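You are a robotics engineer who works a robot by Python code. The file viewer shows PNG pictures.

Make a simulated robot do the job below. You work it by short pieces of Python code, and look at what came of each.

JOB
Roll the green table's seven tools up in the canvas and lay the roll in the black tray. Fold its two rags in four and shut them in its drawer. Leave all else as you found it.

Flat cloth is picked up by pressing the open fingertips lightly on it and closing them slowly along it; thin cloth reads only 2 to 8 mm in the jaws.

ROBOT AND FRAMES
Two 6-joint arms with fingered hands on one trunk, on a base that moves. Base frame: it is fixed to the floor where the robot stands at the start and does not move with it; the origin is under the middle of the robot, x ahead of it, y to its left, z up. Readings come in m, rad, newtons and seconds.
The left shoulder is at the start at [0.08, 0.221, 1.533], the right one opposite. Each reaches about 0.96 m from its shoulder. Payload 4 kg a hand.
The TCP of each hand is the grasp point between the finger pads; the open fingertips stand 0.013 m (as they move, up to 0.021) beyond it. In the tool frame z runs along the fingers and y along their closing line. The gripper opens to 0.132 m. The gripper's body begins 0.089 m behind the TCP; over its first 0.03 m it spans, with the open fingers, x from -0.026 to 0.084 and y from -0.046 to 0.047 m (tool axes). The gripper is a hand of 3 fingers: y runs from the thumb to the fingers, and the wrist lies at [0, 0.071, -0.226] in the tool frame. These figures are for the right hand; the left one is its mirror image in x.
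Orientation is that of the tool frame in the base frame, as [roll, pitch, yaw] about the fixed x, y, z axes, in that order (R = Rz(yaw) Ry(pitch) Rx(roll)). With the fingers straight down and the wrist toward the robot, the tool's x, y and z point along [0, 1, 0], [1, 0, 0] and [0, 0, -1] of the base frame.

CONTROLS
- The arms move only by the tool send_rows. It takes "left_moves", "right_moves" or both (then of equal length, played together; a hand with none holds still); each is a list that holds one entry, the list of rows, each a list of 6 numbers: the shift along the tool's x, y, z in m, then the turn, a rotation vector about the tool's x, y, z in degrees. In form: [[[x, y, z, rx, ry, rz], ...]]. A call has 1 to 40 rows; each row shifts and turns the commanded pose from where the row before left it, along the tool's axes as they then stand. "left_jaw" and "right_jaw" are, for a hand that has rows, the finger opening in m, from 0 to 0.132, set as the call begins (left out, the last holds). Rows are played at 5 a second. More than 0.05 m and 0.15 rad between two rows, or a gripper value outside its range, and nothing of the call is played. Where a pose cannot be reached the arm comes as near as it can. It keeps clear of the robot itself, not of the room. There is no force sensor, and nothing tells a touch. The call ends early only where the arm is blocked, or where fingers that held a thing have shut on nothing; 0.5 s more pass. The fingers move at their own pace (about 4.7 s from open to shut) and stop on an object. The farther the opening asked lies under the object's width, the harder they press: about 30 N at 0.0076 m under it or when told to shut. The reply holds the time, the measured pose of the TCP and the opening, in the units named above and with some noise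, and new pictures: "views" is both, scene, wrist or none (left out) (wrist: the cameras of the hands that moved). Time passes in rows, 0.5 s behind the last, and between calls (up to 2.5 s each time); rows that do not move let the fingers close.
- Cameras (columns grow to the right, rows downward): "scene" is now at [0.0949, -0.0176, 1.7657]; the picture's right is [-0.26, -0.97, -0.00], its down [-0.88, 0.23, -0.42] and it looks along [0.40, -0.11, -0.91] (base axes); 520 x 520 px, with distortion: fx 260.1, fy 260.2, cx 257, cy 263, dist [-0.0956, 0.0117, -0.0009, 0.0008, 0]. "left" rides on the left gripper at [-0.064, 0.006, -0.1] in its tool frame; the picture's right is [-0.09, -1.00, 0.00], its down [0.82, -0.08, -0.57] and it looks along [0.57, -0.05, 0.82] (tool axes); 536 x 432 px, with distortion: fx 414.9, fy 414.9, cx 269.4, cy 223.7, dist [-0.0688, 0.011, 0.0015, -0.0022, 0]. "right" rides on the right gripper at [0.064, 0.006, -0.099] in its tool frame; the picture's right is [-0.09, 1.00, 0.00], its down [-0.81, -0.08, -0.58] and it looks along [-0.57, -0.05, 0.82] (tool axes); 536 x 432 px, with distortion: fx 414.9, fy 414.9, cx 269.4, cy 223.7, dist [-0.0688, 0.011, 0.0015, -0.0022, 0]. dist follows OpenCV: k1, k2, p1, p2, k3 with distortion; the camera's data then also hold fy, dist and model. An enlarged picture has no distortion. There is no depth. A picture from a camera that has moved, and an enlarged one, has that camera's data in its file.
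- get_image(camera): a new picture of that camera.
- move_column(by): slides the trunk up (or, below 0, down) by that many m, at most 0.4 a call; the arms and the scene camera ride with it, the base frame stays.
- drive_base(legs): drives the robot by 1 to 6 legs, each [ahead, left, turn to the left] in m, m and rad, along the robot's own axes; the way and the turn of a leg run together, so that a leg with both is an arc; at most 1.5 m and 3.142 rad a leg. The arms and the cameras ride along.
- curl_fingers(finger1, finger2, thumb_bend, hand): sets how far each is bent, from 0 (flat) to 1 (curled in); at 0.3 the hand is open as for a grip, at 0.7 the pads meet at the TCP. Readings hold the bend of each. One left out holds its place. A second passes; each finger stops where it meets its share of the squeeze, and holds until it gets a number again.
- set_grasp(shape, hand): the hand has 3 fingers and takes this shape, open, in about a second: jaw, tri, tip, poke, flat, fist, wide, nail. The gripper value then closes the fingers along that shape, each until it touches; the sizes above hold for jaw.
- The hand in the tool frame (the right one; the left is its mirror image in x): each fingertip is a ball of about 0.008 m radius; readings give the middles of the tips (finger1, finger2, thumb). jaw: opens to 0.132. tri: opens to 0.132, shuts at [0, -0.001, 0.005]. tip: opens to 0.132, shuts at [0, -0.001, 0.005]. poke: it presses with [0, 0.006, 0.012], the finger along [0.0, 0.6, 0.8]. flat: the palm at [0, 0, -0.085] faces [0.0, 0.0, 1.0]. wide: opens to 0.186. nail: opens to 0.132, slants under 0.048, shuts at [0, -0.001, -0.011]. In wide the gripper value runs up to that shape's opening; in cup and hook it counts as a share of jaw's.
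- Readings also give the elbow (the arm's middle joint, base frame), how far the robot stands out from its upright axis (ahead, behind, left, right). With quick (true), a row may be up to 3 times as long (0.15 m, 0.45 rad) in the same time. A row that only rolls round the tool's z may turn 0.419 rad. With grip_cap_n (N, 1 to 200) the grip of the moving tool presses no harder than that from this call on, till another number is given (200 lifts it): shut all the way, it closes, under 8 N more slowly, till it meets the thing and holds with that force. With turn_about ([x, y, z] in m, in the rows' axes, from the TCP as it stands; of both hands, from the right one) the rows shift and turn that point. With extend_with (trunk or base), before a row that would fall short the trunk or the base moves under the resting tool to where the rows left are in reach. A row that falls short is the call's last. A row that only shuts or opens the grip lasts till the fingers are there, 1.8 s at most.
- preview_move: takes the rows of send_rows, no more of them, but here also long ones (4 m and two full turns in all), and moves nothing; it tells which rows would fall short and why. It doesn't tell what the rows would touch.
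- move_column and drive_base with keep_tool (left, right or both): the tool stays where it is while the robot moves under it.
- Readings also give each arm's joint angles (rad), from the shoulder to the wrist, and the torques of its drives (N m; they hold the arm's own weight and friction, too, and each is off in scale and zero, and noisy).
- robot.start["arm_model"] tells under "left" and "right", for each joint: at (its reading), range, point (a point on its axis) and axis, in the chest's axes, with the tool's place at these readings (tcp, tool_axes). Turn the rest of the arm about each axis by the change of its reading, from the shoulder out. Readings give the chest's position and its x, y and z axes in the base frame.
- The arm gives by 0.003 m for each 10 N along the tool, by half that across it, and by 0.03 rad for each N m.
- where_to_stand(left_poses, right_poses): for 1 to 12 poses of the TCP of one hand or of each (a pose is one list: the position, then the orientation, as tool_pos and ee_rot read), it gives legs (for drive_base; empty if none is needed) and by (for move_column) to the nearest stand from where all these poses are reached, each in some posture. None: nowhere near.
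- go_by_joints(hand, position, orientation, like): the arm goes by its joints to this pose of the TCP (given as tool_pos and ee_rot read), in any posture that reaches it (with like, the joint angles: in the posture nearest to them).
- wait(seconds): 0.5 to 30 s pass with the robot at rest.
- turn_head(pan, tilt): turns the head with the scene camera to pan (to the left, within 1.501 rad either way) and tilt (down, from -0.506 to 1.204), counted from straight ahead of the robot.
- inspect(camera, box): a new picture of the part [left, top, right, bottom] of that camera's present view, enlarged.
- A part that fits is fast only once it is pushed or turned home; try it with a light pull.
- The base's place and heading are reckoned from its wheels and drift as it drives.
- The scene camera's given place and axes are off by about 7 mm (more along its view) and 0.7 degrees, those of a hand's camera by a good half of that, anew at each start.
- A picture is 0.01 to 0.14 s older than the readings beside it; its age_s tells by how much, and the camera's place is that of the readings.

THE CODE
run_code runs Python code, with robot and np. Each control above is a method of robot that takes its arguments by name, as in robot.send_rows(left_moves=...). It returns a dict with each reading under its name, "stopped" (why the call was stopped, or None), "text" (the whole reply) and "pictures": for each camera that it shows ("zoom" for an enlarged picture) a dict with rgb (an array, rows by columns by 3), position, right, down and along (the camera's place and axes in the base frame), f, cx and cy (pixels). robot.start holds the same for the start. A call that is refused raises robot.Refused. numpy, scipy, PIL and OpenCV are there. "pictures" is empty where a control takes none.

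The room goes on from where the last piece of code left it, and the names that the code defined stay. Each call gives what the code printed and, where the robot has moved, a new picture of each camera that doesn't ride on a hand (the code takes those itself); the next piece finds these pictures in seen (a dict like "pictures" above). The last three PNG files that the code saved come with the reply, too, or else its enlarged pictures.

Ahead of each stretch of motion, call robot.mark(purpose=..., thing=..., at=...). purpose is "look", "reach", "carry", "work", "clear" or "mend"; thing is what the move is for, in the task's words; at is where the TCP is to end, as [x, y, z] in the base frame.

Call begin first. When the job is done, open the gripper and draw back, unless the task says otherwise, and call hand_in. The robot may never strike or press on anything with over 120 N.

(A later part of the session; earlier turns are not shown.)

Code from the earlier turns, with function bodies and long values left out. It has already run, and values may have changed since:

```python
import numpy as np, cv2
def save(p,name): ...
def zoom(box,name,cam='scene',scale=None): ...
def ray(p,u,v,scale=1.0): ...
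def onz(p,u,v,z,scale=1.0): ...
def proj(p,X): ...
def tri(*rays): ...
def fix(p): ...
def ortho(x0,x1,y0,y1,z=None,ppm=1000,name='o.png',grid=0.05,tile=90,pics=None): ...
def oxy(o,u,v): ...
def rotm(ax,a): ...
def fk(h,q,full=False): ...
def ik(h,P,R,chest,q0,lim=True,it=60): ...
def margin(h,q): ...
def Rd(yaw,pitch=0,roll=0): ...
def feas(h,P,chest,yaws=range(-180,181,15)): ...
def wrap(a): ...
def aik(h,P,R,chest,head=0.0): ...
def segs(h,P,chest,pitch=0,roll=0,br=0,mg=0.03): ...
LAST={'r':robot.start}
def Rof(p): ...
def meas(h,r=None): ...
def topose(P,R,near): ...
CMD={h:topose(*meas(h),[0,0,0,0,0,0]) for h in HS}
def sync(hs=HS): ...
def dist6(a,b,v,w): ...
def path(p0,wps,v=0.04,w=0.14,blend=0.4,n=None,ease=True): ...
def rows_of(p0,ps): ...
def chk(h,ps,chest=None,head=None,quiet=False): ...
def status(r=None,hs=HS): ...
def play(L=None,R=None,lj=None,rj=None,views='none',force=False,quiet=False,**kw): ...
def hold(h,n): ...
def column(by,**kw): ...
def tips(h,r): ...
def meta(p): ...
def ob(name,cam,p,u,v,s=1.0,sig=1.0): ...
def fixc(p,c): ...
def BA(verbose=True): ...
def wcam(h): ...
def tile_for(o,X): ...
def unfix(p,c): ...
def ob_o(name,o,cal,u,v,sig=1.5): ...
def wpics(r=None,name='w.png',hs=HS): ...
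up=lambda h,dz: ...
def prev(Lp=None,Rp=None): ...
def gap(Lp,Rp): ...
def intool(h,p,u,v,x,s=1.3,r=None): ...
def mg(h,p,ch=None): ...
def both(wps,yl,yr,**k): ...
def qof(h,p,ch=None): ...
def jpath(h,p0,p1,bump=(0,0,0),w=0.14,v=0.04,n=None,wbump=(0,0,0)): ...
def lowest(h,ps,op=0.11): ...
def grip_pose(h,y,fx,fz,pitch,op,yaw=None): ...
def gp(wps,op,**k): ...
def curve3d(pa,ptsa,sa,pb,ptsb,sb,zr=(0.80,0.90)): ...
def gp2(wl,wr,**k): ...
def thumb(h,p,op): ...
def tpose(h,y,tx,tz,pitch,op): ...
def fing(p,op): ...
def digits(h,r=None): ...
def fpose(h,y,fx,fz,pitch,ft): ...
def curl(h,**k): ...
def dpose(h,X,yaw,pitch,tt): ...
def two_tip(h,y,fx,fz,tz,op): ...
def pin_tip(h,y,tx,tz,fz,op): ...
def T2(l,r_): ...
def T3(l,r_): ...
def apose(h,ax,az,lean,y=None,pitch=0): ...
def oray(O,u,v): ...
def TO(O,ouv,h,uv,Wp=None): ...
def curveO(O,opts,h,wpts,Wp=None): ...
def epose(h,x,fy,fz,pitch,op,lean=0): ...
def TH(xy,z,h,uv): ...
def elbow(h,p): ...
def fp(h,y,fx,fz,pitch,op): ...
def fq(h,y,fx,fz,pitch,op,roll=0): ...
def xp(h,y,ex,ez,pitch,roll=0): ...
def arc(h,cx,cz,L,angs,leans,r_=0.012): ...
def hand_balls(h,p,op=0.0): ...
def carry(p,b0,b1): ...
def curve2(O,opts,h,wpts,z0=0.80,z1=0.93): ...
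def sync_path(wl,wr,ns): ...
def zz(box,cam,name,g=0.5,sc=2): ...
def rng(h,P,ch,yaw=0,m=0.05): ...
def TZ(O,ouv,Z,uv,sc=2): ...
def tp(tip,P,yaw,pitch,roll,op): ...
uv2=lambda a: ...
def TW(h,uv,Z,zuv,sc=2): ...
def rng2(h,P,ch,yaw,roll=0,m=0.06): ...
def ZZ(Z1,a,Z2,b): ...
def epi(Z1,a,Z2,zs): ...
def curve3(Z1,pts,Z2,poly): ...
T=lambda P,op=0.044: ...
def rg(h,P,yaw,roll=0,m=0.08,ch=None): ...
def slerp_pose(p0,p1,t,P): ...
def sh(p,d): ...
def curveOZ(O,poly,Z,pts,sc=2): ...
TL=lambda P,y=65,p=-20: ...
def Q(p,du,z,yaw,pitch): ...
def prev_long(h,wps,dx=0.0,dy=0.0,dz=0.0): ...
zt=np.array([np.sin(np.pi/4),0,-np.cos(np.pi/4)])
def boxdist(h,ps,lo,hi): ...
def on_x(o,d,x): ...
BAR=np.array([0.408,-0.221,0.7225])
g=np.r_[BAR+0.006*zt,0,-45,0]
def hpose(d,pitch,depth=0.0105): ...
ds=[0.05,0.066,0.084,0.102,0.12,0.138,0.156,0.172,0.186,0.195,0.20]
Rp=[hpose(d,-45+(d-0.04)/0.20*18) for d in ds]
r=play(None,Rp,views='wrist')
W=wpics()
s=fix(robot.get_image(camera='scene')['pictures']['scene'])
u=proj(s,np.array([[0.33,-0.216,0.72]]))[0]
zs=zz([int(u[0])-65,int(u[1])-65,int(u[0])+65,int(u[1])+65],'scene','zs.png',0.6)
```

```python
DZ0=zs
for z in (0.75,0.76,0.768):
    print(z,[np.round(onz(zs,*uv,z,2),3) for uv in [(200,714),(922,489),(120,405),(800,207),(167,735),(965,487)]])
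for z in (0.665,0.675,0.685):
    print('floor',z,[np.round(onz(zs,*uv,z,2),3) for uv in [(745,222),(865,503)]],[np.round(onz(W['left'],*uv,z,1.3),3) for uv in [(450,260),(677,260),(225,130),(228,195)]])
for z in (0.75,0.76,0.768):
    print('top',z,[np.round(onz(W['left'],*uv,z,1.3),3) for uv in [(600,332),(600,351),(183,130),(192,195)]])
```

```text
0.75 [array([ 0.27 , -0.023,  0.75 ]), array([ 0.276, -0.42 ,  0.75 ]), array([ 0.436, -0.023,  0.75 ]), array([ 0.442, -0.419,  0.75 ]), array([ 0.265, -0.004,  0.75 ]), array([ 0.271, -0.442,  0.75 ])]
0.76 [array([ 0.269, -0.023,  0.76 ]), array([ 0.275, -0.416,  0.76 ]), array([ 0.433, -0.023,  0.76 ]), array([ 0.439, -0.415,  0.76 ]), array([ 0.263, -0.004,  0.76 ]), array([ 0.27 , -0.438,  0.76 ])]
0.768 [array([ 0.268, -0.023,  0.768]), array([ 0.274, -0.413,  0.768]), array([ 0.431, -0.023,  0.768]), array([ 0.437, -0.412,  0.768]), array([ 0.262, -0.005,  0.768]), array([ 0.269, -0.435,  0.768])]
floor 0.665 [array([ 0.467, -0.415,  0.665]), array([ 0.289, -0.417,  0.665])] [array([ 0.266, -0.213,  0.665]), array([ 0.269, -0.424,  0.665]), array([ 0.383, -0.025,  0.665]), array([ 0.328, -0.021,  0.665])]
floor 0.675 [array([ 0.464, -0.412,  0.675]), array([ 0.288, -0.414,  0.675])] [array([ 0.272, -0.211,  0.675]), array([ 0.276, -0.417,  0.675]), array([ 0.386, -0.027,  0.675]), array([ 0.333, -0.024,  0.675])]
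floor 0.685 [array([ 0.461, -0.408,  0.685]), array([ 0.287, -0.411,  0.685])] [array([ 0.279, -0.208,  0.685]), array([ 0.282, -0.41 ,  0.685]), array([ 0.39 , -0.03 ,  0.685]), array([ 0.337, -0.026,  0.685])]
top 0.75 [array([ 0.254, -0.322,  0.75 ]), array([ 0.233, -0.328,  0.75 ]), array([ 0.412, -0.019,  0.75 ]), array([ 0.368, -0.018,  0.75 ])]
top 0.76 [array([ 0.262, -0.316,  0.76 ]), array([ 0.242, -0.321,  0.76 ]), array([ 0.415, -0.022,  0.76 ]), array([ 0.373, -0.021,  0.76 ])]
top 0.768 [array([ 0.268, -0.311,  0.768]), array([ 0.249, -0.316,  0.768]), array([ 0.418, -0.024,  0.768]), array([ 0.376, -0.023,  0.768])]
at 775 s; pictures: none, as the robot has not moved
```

```python
ds=[0.205,0.213,0.221,0.229,0.236,0.241,0.245]
Rp=[hpose(d,-45+(d-0.04)/0.20*18) for d in ds]
assert gap([CMD['left']],Rp)>0.015 and prev(None,Rp)
r=play(None,Rp)
print(r['right_joint torques'],r['right_elbow'])
for y0,y1,p in [(-0.22,-0.08,0),(-0.39,-0.25,20),(-0.39,-0.25,35)]:
    print(y0,prev_long('left',[(0.34,y0,0.95,90,0,0),(0.33,y0,0.83,90,0,0),(0.33,(y0+y1)/2,0.77,90,p/2,0),(0.33,y1,0.69,90,p,0)]))
```

```text
hands gap min 0.222 at row 0
  right: pos [ 0.1702 -0.2229  0.7122] err mm [ 2.5  0.1 -0.9] deg [ 0.2 -0.2 -0.2] width 0.0 bend [0.73, 0.73, 0.76]
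  t 777.4 stopped None chest [0.0365, -0.0031, 1.5644]
[-0.54, -6.15, 0.04, 2.51, 0.22, -0.63, -0.12] [-0.062, -0.225, 1.231]
-0.22 every row is in reach
left fingertips at the last pose, as now bent (base frame): [[0.342, -0.076, 0.685], [0.318, -0.074, 0.686], [0.33, -0.09, 0.687]]
-0.39 left hand would fall short: row 2, 3, 4 (row 2: the arm is stretched; short by 0.08 m and 0.0 rad; the last pose is in reach with the trunk moved by -0.15 m; with extend_with the robot looks for a place from which the rows are in reach)
left fingertips at the last pose, as now bent (base frame): [[0.342, -0.248, 0.684], [0.318, -0.246, 0.685], [0.33, -0.261, 0.691]]
-0.39 left hand would fall short: row 2, 3, 4 (row 2: the arm is stretched; short by 0.08 m and 0.0 rad; the last pose is in reach with the trunk moved by -0.2 m; with extend_with the robot looks for a place from which the rows are in reach)
left fingertips at the last pose, as now bent (base frame): [[0.342, -0.25, 0.684], [0.318, -0.248, 0.684], [0.33, -0.26, 0.694]]
at 777 s; pictures: scene
```

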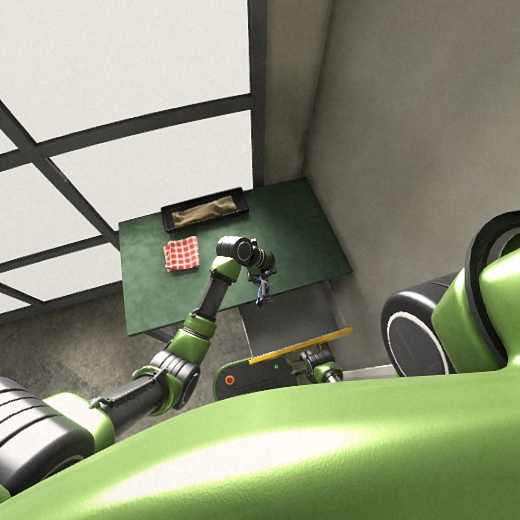

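```python
def ragzoom(P,name,half=30):
    s=fix(robot.get_image(camera='scene')['pictures']['scene'])
    u=proj(s,np.array([P]))[0]
    return zz([int(u[0])-half,int(u[1])-half,int(u[0])+half,int(u[1])+half],'scene',name,0.65)
A1=ragzoom(CMD['left'][:3]+[-0.02,0,-0.07],'z1.png'); PA=CMD['left'].copy()
robot.mark(purpose='carry',thing='blue rag',at=[0.33,-0.228,0.69])
Lp=path(CMD['left'],[(0.33,-0.376,0.995,92,0,0,0.025)])
assert gap(Lp,[CMD['right']])>0.015 and prev(Lp)
r=play(Lp+[Lp[-1]])
A2=ragzoom(CMD['left'][:3]+[0,0,-0.07],'z2.png',34); PB_=CMD['left'].copy()
W=wpics(hs=('left',))
print(prev_long('right',[CMD['right']],dz=0.16))
print(prev_long('left',[(0.33,-0.376,0.83,92,0,0),(0.33,-0.336,0.797,92,5,0),(0.33,-0.228,0.69,92,25,0)],dz=0.16))
```

```text
hands gap min 0.155 at row 9
  left: pos [ 0.33   -0.3764  0.9954] err mm [ 0.  -0.4  0.4] deg [-0.1  0.1  0.2] width 0.0031 bend [0.71, 0.71, 0.68]
  t 781.4 stopped None chest [0.0362, -0.0038, 1.5644]
every row is in reach
right fingertips at the last pose, as now bent (base frame): [[0.17, -0.21, 0.87], [0.171, -0.234, 0.871], [0.166, -0.222, 0.872]]
every row is in reach
left fingertips at the last pose, as now bent (base frame): [[0.342, -0.226, 0.844], [0.317, -0.225, 0.844], [0.33, -0.238, 0.852]]
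at 782 s; pictures: scene, z1.png, z2.png, w.png
```

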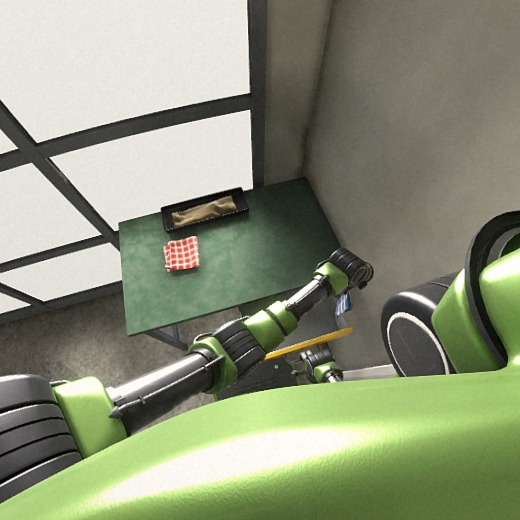

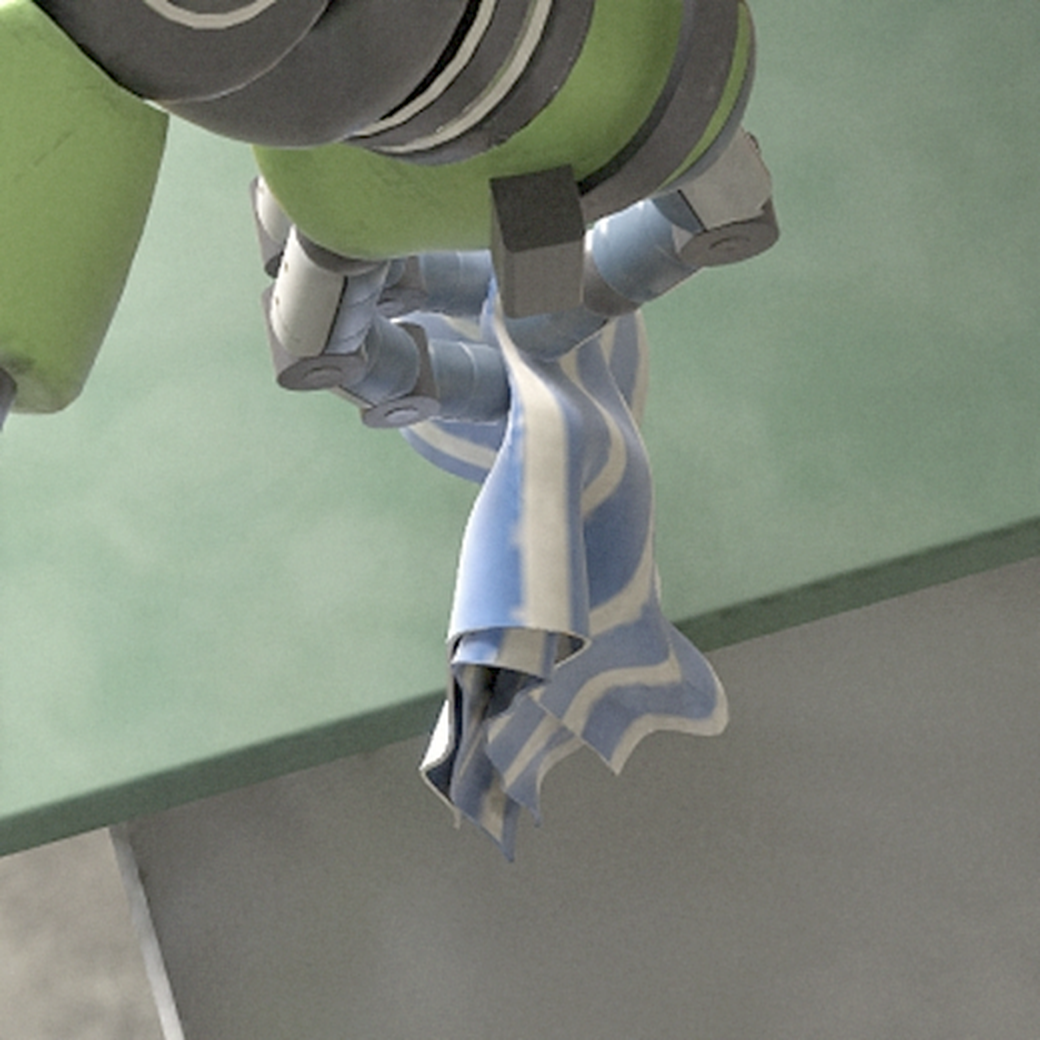

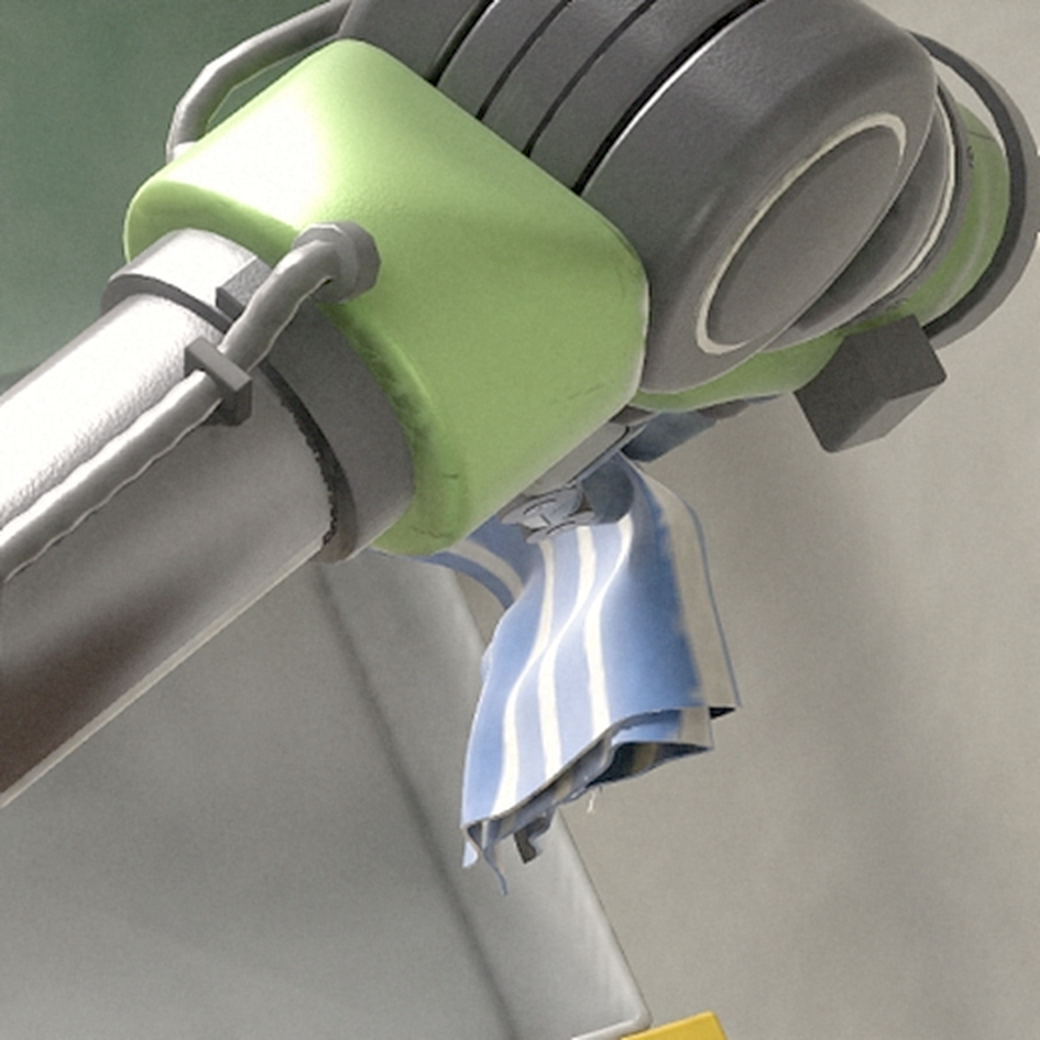

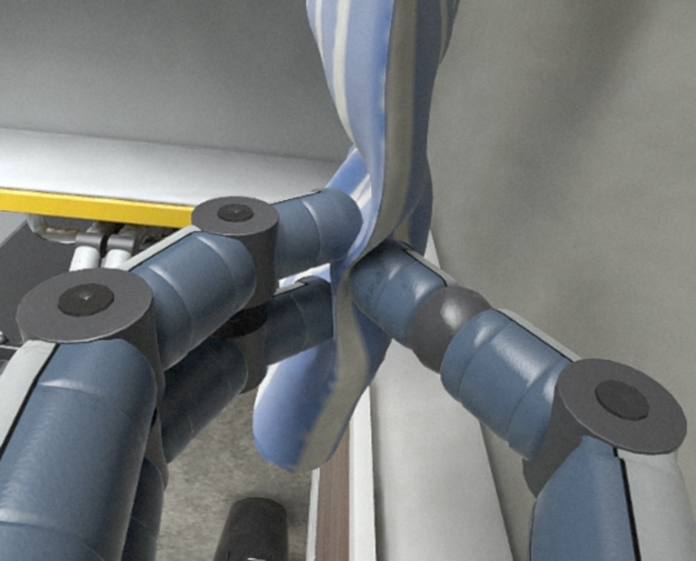

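```python
def toolray(p,uv,pose):
    o_,d_=ray(p,*uv,2); R=Rof(pose); Rn=Rof(PB_)
    return Rn@(R.T@(o_-pose[:3])), Rn@(R.T@d_)
for nm_,a,b in [('inner left corner',(513,861),(506,895)),('outer left corner',(457,828),(465,866)),('outer left bulge',(420,768),(463,826)),('inner right corner',(539,826),(528,862)),('outer right corner',(618,775),(590,812)),('spine end',(545,630),(715,709))]:
    X,e=tri(toolray(A1,a,PA),toolray(A2,b,PB_)); print(nm_,np.round(X,3),np.round(e,4))
for nm_,a in [('pleat bulge',(728,715)),('far left bulge',(400,432))]:
    o_,d_=toolray(A1,a,PA); print(nm_,np.round(o_+d_*(-0.14-o_[2])/d_[2],3))
```

```text
inner left corner [-0.07   0.008 -0.152] [0.0007 0.0007]
outer left corner [-0.063  0.019 -0.141] [0.0002 0.0002]
outer left bulge [-0.057  0.026 -0.11 ] [0.0004 0.0004]
inner right corner [-0.064  0.001 -0.147] [0.0007 0.0007]
outer right corner [-0.057 -0.018 -0.143] [0.0012 0.0012]
spine end [-0.065  0.002 -0.003] [0.0001 0.0001]
pleat bulge [-0.047 -0.045 -0.14 ]
far left bulge [ 0.032  0.017 -0.14 ]
at 782 s; pictures: none, as the robot has not moved
```

```python
Lp=path(CMD['left'],[(0.331,-0.362,0.993,92,0,0,0.01)],ease=False)
r=play(Lp)
keepR=CMD['right'].copy()
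r=column(-0.16,keep_tool='right'); print(r['stopped'],r['right_elbow'],r['left_elbow'],r['stands out'])
print(keepR,CMD)
A2=ragzoom(CMD['left'][:3]+[0,0,-0.09],'z2.png',40)
W=wpics()
```

```text
left: pos [ 0.3309 -0.3621  0.9931] err mm [-0.1 -0.1  0.1] deg [-0.2  0.1  0.1] width 0.0031 bend [0.71, 0.71, 0.68]
  t 783.9 stopped None chest [0.0362, -0.0036, 1.5644]
  left: pos [ 0.3302 -0.361   0.9263] err mm [0. 0. 0.] deg [0. 0. 0.] width 0.0031 bend [0.71, 0.71, 0.68]
  right: pos [ 0.1695 -0.2234  0.7125] err mm [0. 0. 0.] deg [-0.  0.  0.] width 0.0 bend [0.73, 0.73, 0.77]
  t 787.5 stopped None chest [0.0361, -0.0036, 1.513]
None [-0.1, -0.229, 1.202] [0.195, 0.028, 1.198] [0.39, 0.29, 0.31, 0.42]
[  0.1677  -0.223    0.7131   0.     -26.55     0.    ] {'left': array([ 0.3302, -0.361 ,  0.9263, 92.2112,  0.4923, -0.    ]), 'right': array([  0.1695,  -0.2234,   0.7125,  -0.2178, -26.6764,   0.1282])}
at 787 s; pictures: scene, z2.png, w.png
```

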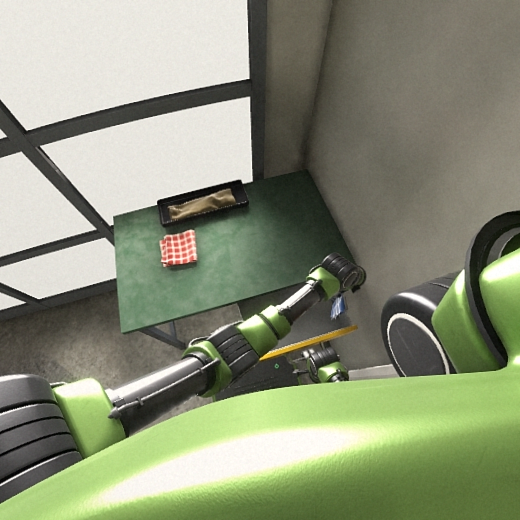

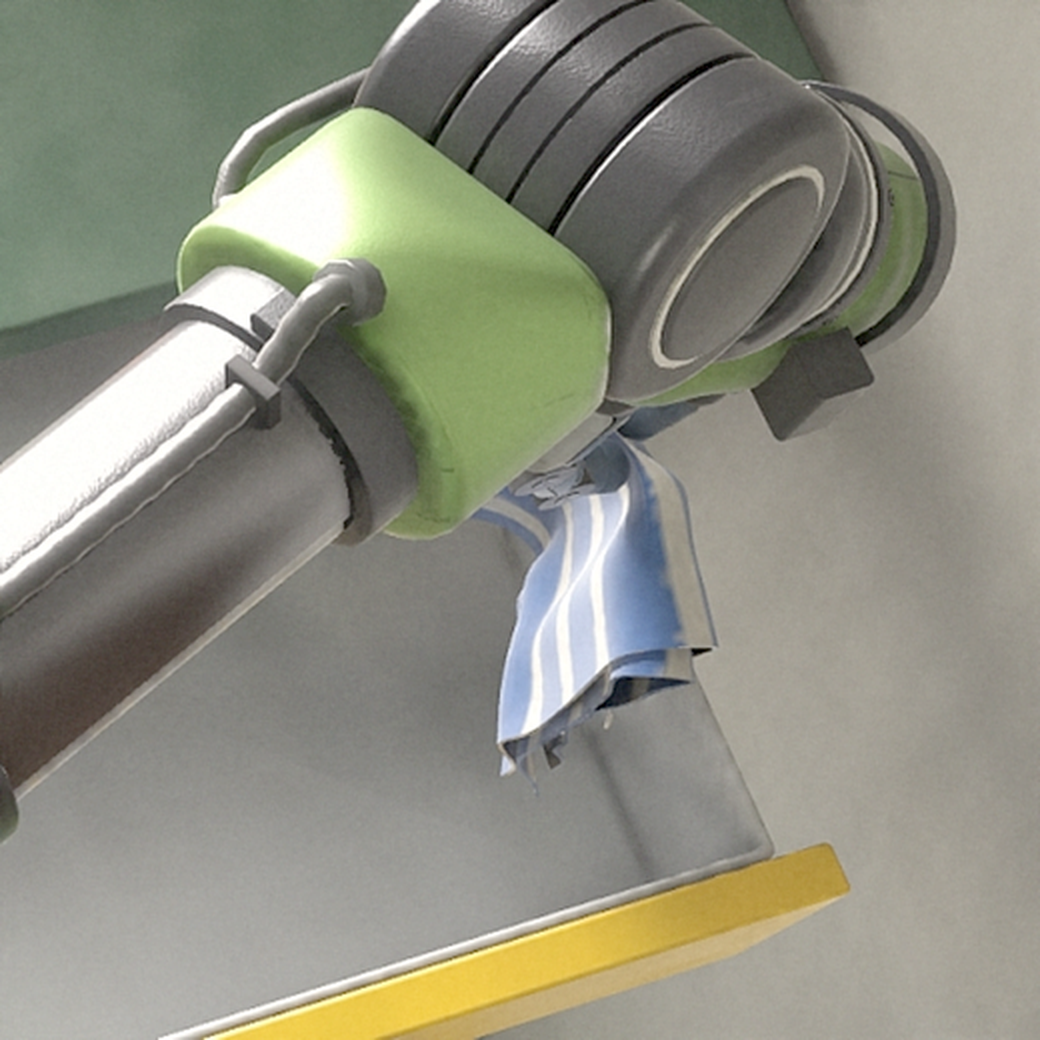

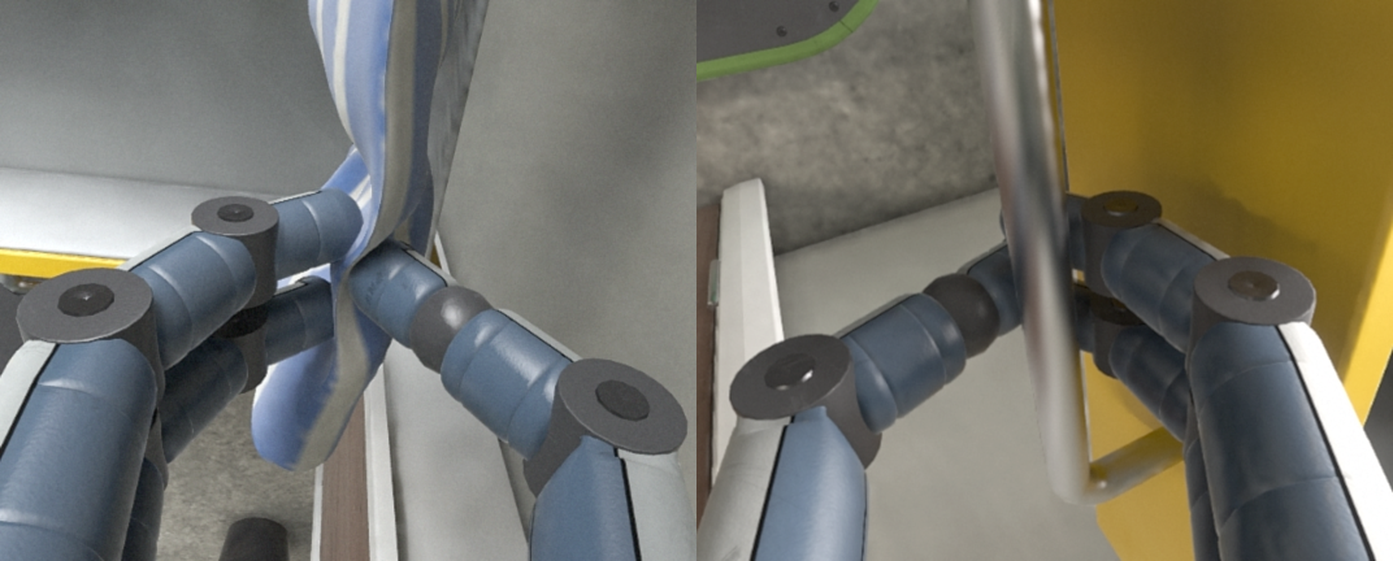

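```python
print(r['text'])
print(prev_long('left',[(0.331,-0.362,0.83,92,0,0),(0.331,-0.312,0.805,92,5,0),(0.331,-0.212,0.69,92,20,0)]))
```

```text
time: 787.5
left_tool_pos: [0.3302, -0.361, 0.9263]
left_ee_rot: [-3.133, 0.0, -3.103]
left_gripper_width: 0.0031
left_shape: jaw
left_bend: [0.71, 0.71, 0.68]
left_fingertips: [[-0.0119, 0.0034, 0.0048], [0.0124, 0.006, 0.0031], [0.0001, -0.0099, 0.003]]
left_joint angles: [-1.171, 0.478, 0.0, 1.07, 0.295, -0.892, 2.679]
left_joint torques: [1.06, 17.12, 0.02, 6.94, 0.13, 0.43, 0.06]
left_elbow: [0.195, 0.028, 1.198]
right_tool_pos: [0.1695, -0.2234, 0.7125]
right_ee_rot: [2.676, -0.002, 1.568]
right_gripper_width: 0.0
right_shape: jaw
right_bend: [0.73, 0.73, 0.77]
right_fingertips: [[0.0118, -0.0004, 0.0037], [-0.0123, 0.0013, 0.0032], [0.0002, -0.0023, 0.0002]]
right_joint angles: [-0.035, -0.702, 0.0, 1.545, 0.009, -1.075, 0.028]
right_joint torques: [0.71, -5.92, 0.07, 3.3, -0.31, -0.48, 0.01]
right_elbow: [-0.1, -0.229, 1.202]
right hand out of reach, approached as far as the arm can: row 1
trunk travel left (down, up): [-0.766, 0.074]
robot x, y, heading: [0.0357, 0.001, -0.006]
stands out: [0.39, 0.29, 0.31, 0.42]
chest position: [0.0361, -0.0036, 1.513]
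chest axes: [[1.0, -0.0058, -0.001], [0.0058, 1.0, 0.0015], [0.001, -0.0015, 1.0]]
head pan, tilt: [-0.26, 1.14]
left hand would fall short: row 3 (row 3: the arm is stretched; short by 0.01 m and 0.017 rad; the last pose is in reach with the trunk moved by -0.1 m; with extend_with the robot looks for a place from which the rows are in reach)
left fingertips at the last pose, as now bent (base frame): [[0.343, -0.21, 0.684], [0.319, -0.209, 0.684], [0.331, -0.223, 0.69]]
at 787 s; pictures: scene
```

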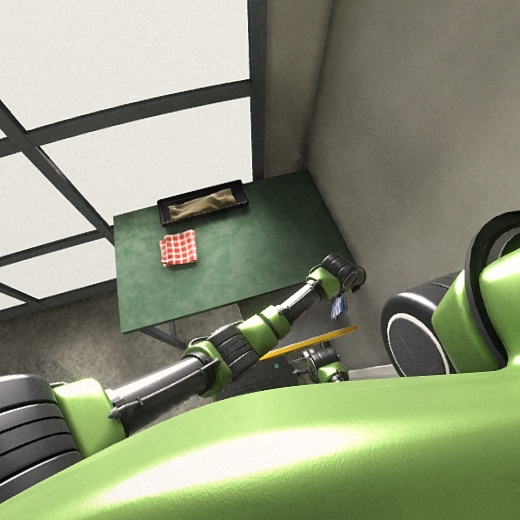

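```python
c=CMD['right']
print(prev_long('right',[c+[0,0,dz,0,0,0] for dz in (0.01,0.02,0.03,0.05,0.07,0.09,0.11)]))
print([ (dz,mg('right',c+[0,0,dz,0,0,0])) for dz in (0,0.03,0.06,0.09,0.11)])
print(np.round(robot.start['arm_model']['right']['range'],2))
for dz in (0,0.06,0.11): print(np.round(qof('right',c+[0,0,dz,0,0,0]),2))
ch=np.array(LAST['r']['chest position'])
for cz in (1.513,1.48,1.45,1.42):
    ch[2]=cz
    print(cz,'red pick L',[(ro,pi,mg('left',(0.711,0.097,0.815,90,pi,ro),ch)) for ro in (0,-10,-20) for pi in (0,)])
```

```text
every row is in reach
right fingertips at the last pose, as now bent (base frame): [[0.171, -0.21, 0.82], [0.172, -0.234, 0.821], [0.167, -0.222, 0.821]]
[(0, 0.45), (0.03, 0.4), (0.06, 0.34), (0.09, 0.29), (0.11, 0.26)]
[[-1.87  1.87]
 [-1.15  2.16]
 [ 0.    0.  ]
 [ 0.03  2.57]
 [-2.86  2.86]
 [-2.01  2.01]
 [-3.    3.  ]]
[-0.01 -0.7   0.    1.54  0.01 -1.08  0.01]
[-0.01 -0.81  0.    1.79  0.   -1.22  0.01]
[-0.01 -0.89  0.    1.98  0.   -1.32  0.01]
1.513 red pick L [(0, 0, None), (-10, 0, None), (-20, 0, 0.47)]
1.48 red pick L [(0, 0, None), (-10, 0, 0.46), (-20, 0, 0.76)]
1.45 red pick L [(0, 0, None), (-10, 0, 0.71), (-20, 0, 0.9)]
1.42 red pick L [(0, 0, 0.55), (-10, 0, 0.72), (-20, 0, 0.82)]
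at 787 s; pictures: scene
```

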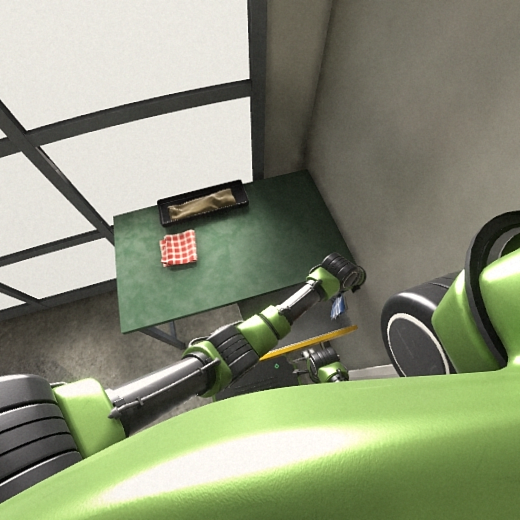

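```python
for by in (-0.046,-0.046):
    r=column(by,keep_tool='right'); print([l for l in r['text'].split('\n') if 'reach' in l],r['right_elbow'],r['left_elbow'])
    if 'out of reach' in r['text']: break
A2=ragzoom(CMD['left'][:3]+[0,0,-0.09],'z2.png',40)
W=wpics()
```

```text
left: pos [ 0.3295 -0.361   0.8809] err mm [0. 0. 0.] deg [0. 0. 0.] width 0.0031 bend [0.71, 0.71, 0.68]
  right: pos [ 0.1698 -0.2233  0.7121] err mm [0. 0. 0.] deg [-0. -0.  0.] width 0.0 bend [0.73, 0.73, 0.77]
  t 788.8 stopped None chest [0.0356, -0.0037, 1.4674]
[] [-0.125, -0.227, 1.176] [0.195, 0.028, 1.152]
  left: pos [ 0.3295 -0.3608  0.8354] err mm [0. 0. 0.] deg [0. 0. 0.] width 0.0031 bend [0.71, 0.71, 0.68]
  right: pos [ 0.1698 -0.2231  0.712 ] err mm [0. 0. 0.] deg [-0. -0.  0.] width 0.0 bend [0.73, 0.73, 0.77]
  t 790.1 stopped None chest [0.0355, -0.0037, 1.4215]
[] [-0.147, -0.23, 1.149] [0.195, 0.028, 1.106]
at 790 s; pictures: scene, z2.png, w.png
```

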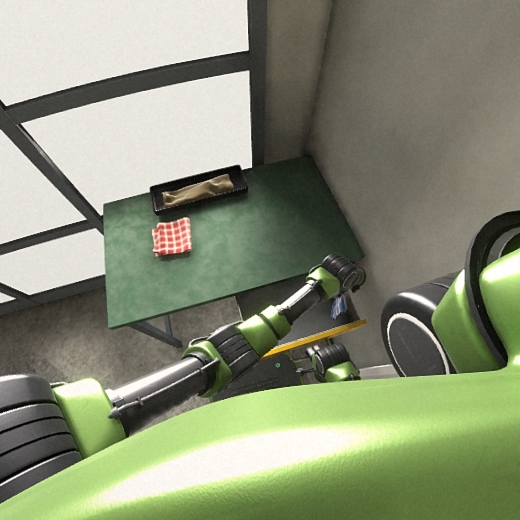

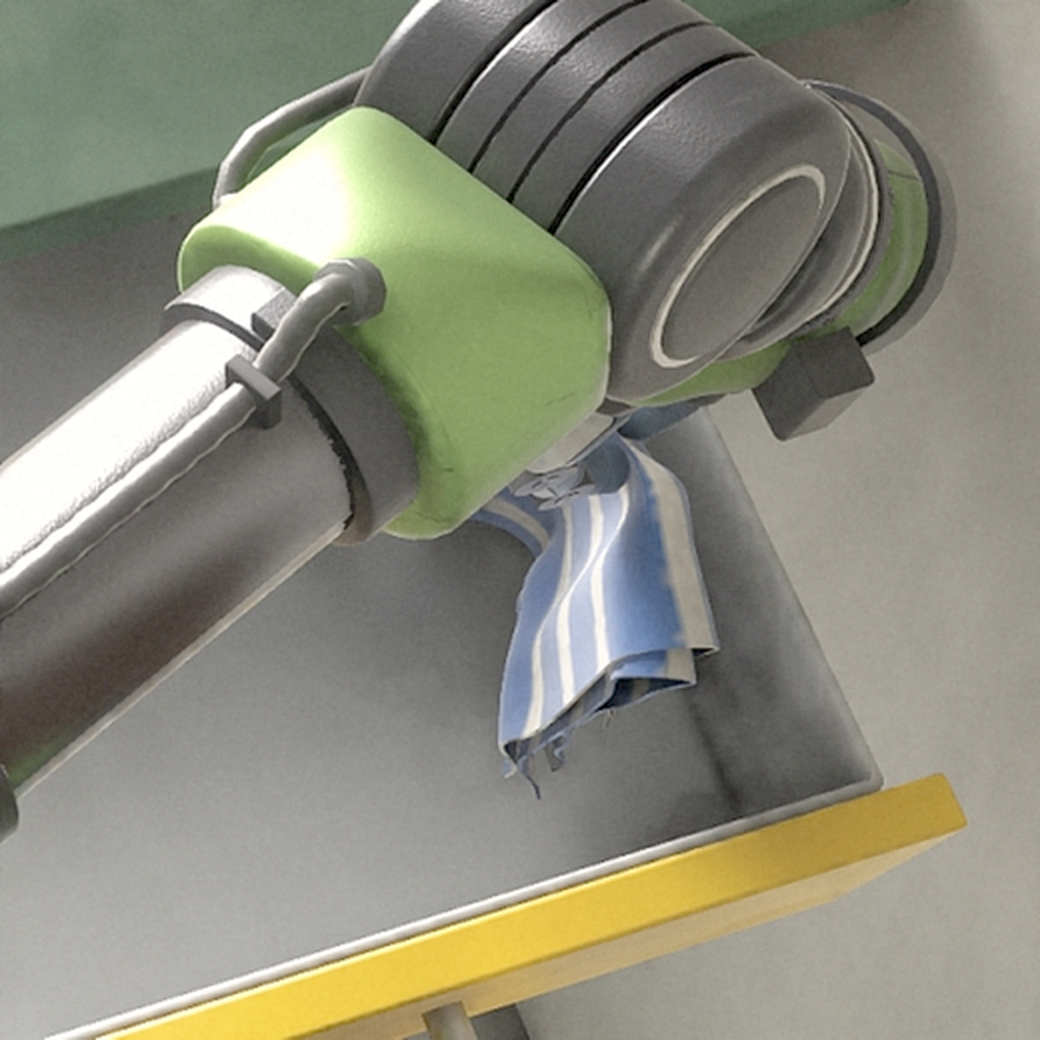

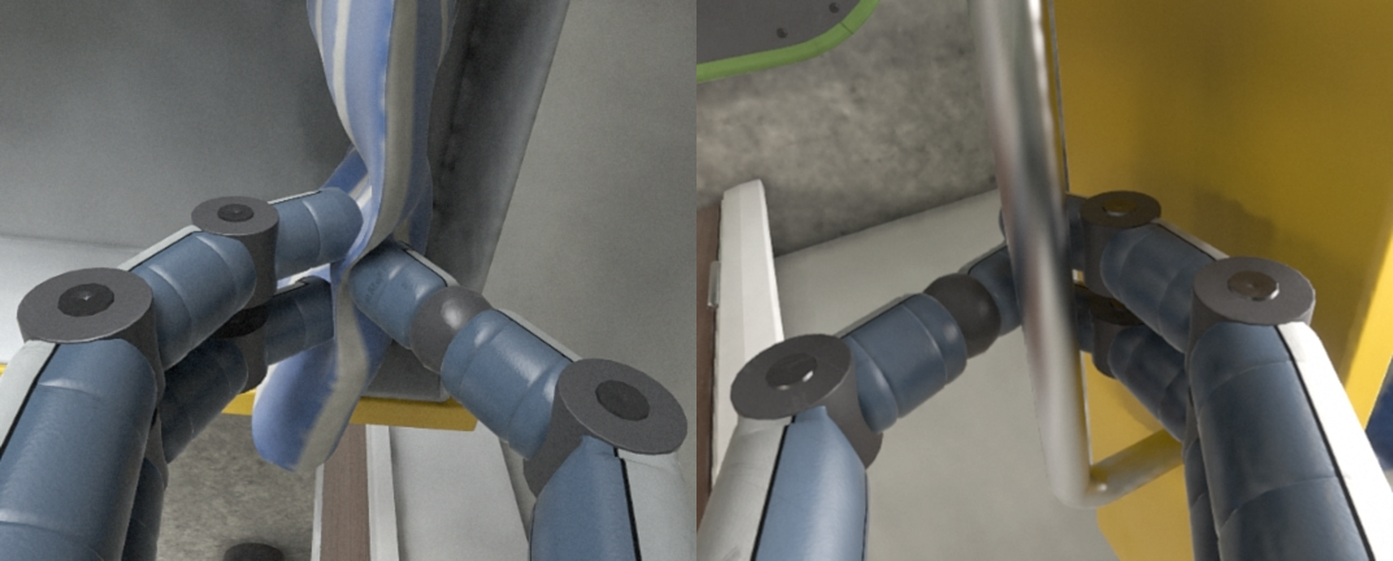

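```python
Lp=path(CMD['left'],[(0.327,-0.360,0.828,92,0,0,0.008),(0.326,-0.312,0.805,92,4,0,0.012),(0.326,-0.262,0.757,92,13,0,0.014)],blend=0.3)
print(len(Lp),boxdist('left',Lp,[0.432,-0.52,0.765],[0.99,0.44,0.801]))
assert gap(Lp,[CMD['right']])>0.015 and prev(Lp)
r=play(Lp,views='wrist')
if r['stopped']: sync(('left',))
A2=ragzoom(np.array([0.32,-0.30,0.70]),'z2.png',40)
W=wpics(hs=('left',))
```

```text
12 [0.076 0.083 0.086 0.082 0.047 0.117 0.129]
  hands gap min 0.071 at row 8
  left: pos [ 0.3263 -0.262   0.7562] err mm [ 0.3  0.  -0.8] deg [ 0.  -0.1  0.1] width 0.0031 bend [0.71, 0.71, 0.68]
  t 793.1 stopped None chest [0.0353, -0.0029, 1.4215]
at 793 s; pictures: scene, z2.png, w.png
```

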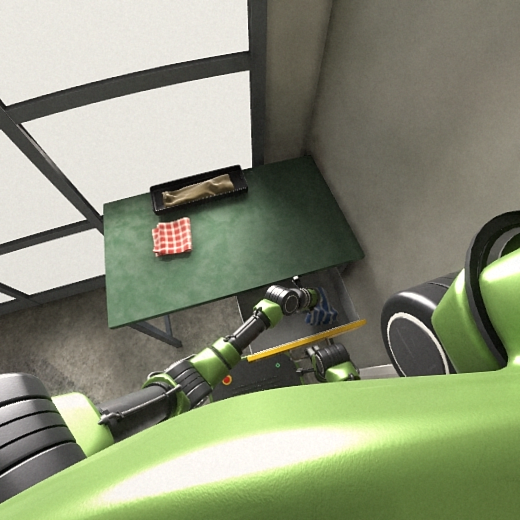

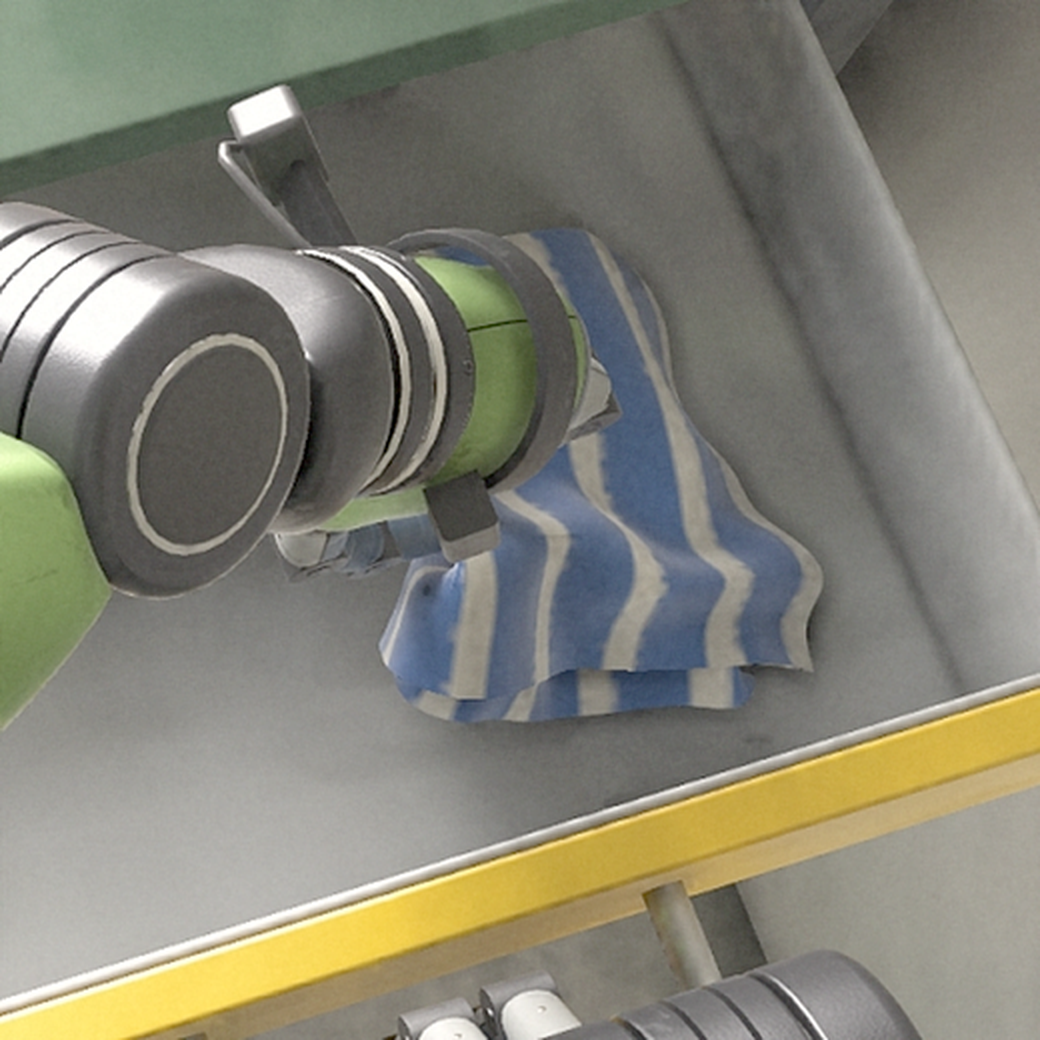

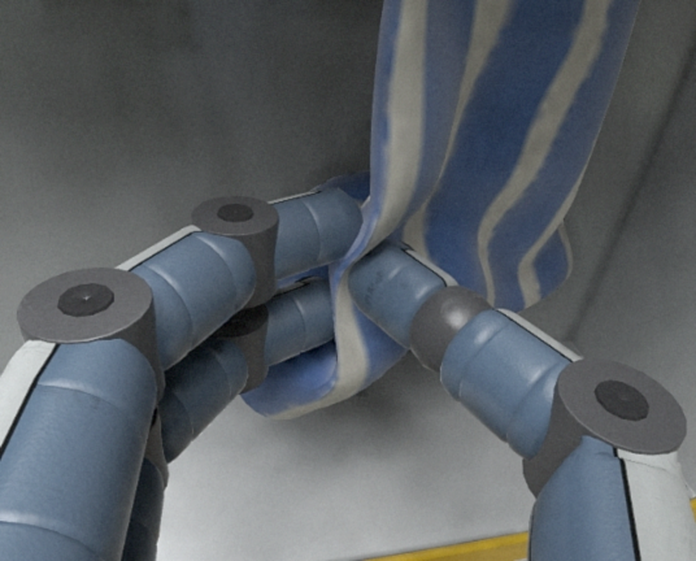

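```python
for uv in [(812,670),(750,700),(385,650),(480,700),(440,718),(585,230),(660,300)]:
    print(uv,np.round(onz(A2,*uv,0.677,2),3),np.round(onz(A2,*uv,0.73,2),3))
z3=ragzoom(np.array([0.27,-0.29,0.70]),'z3.png',22)
zl=zz([150,90,480,360],'left','zl.png',0.5)
```

```text
(812, 670) [ 0.257 -0.373  0.677] [ 0.25  -0.354  0.73 ]
(750, 700) [ 0.254 -0.351  0.677] [ 0.247 -0.333  0.73 ]
(385, 650) [ 0.297 -0.252  0.677] [ 0.288 -0.239  0.73 ]
(480, 700) [ 0.275 -0.274  0.677] [ 0.268 -0.26   0.73 ]
(440, 718) [ 0.274 -0.26   0.677] [ 0.266 -0.247  0.73 ]
(585, 230) [ 0.406 -0.359  0.677] [ 0.391 -0.341  0.73 ]
(660, 300) [ 0.378 -0.373  0.677] [ 0.364 -0.354  0.73 ]
at 793 s; pictures: z3.png, zl.png
```

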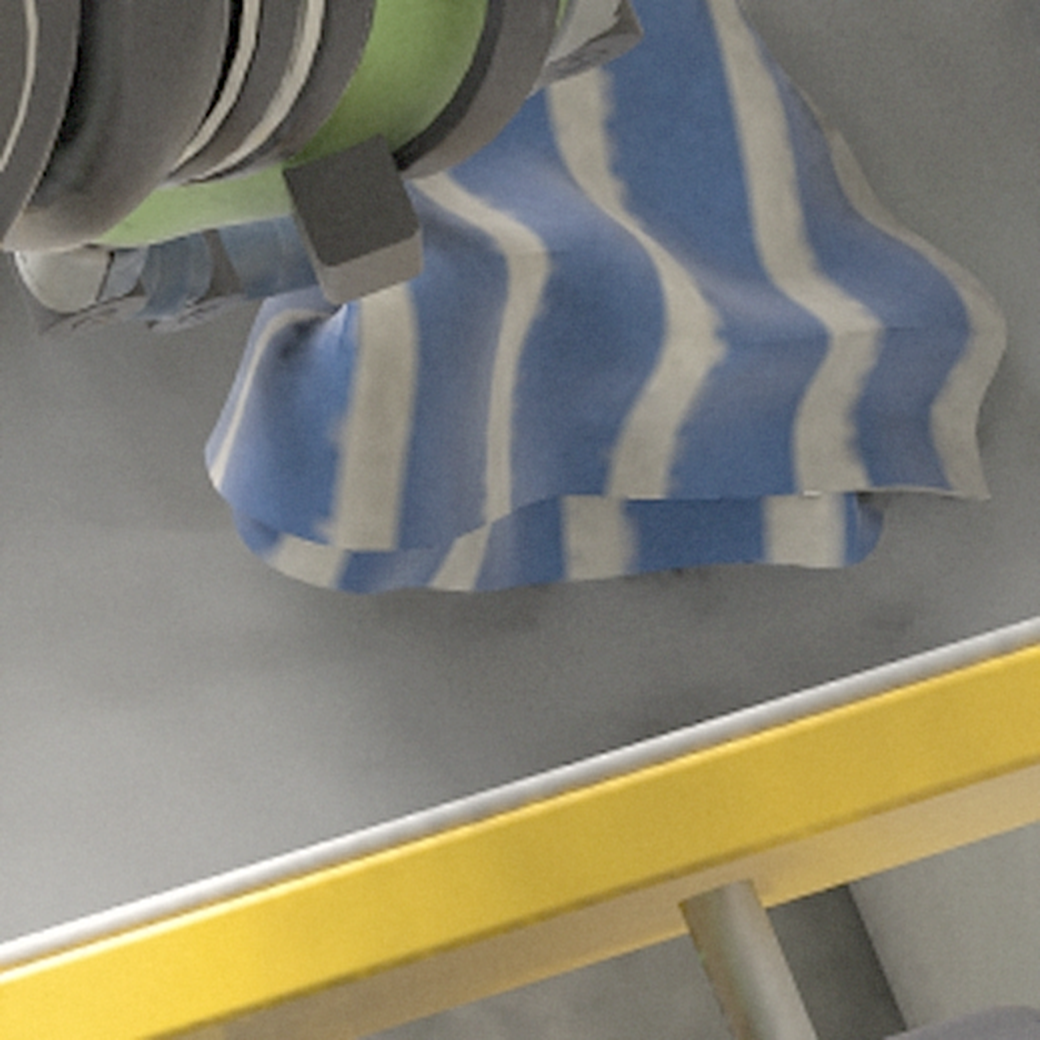

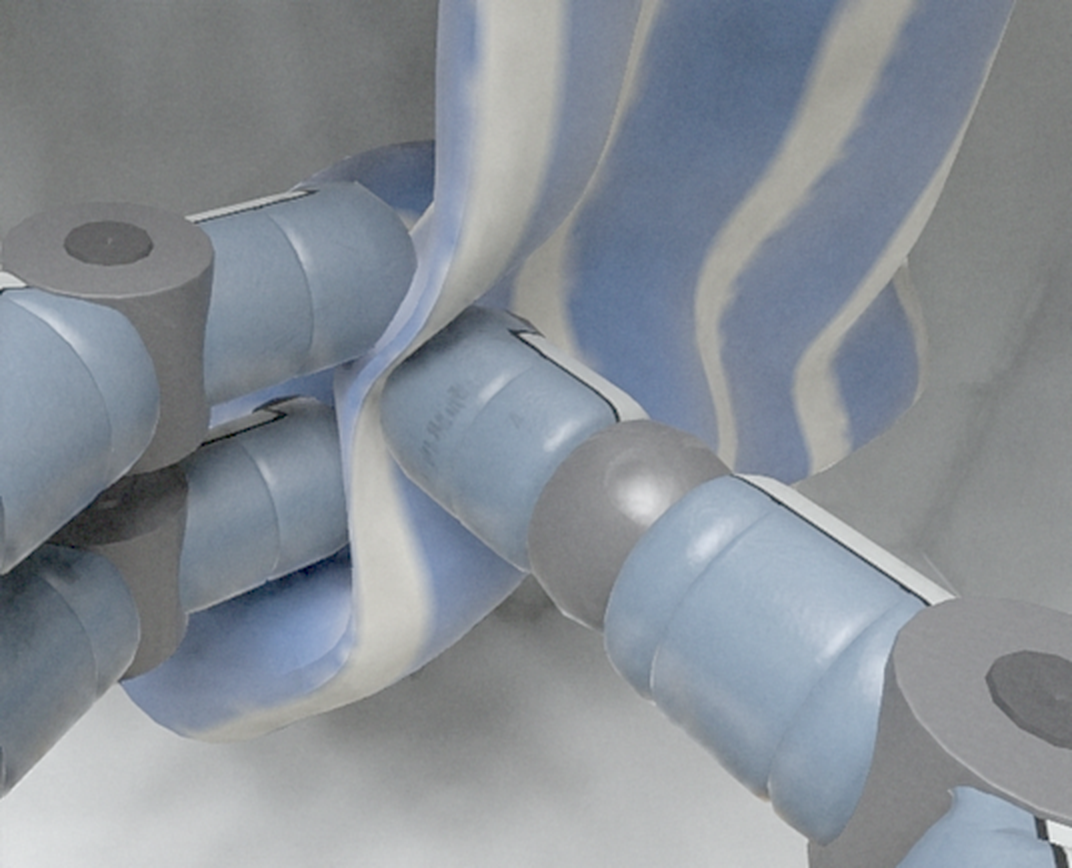

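```python
for uv in [(300,185),(370,152),(435,142),(410,222),(215,410),(330,372)]:
    print(uv,[np.round(onz(zl,*uv,z,2),3) for z in (0.675,0.70,0.72)])
zl2=zz([220,110,310,200],'left','zl.png',0.45)
z3=ragzoom(np.array([0.31,-0.25,0.69]),'z3.png',26)
```

```text
(300, 185) [array([ 0.311, -0.271,  0.675]), array([ 0.322, -0.266,  0.7  ]), array([ 0.331, -0.262,  0.72 ])]
(370, 152) [array([ 0.317, -0.282,  0.675]), array([ 0.327, -0.275,  0.7  ]), array([ 0.336, -0.269,  0.72 ])]
(435, 142) [array([ 0.319, -0.292,  0.675]), array([ 0.329, -0.283,  0.7  ]), array([ 0.337, -0.277,  0.72 ])]
(410, 222) [array([ 0.305, -0.29 ,  0.675]), array([ 0.317, -0.282,  0.7  ]), array([ 0.327, -0.275,  0.72 ])]
(215, 410) [array([ 0.27 , -0.261,  0.675]), array([ 0.287, -0.257,  0.7  ]), array([ 0.301, -0.254,  0.72 ])]
(330, 372) [array([ 0.277, -0.28 ,  0.675]), array([ 0.294, -0.273,  0.7  ]), array([ 0.306, -0.268,  0.72 ])]
at 793 s; pictures: zl.png, z3.png
```

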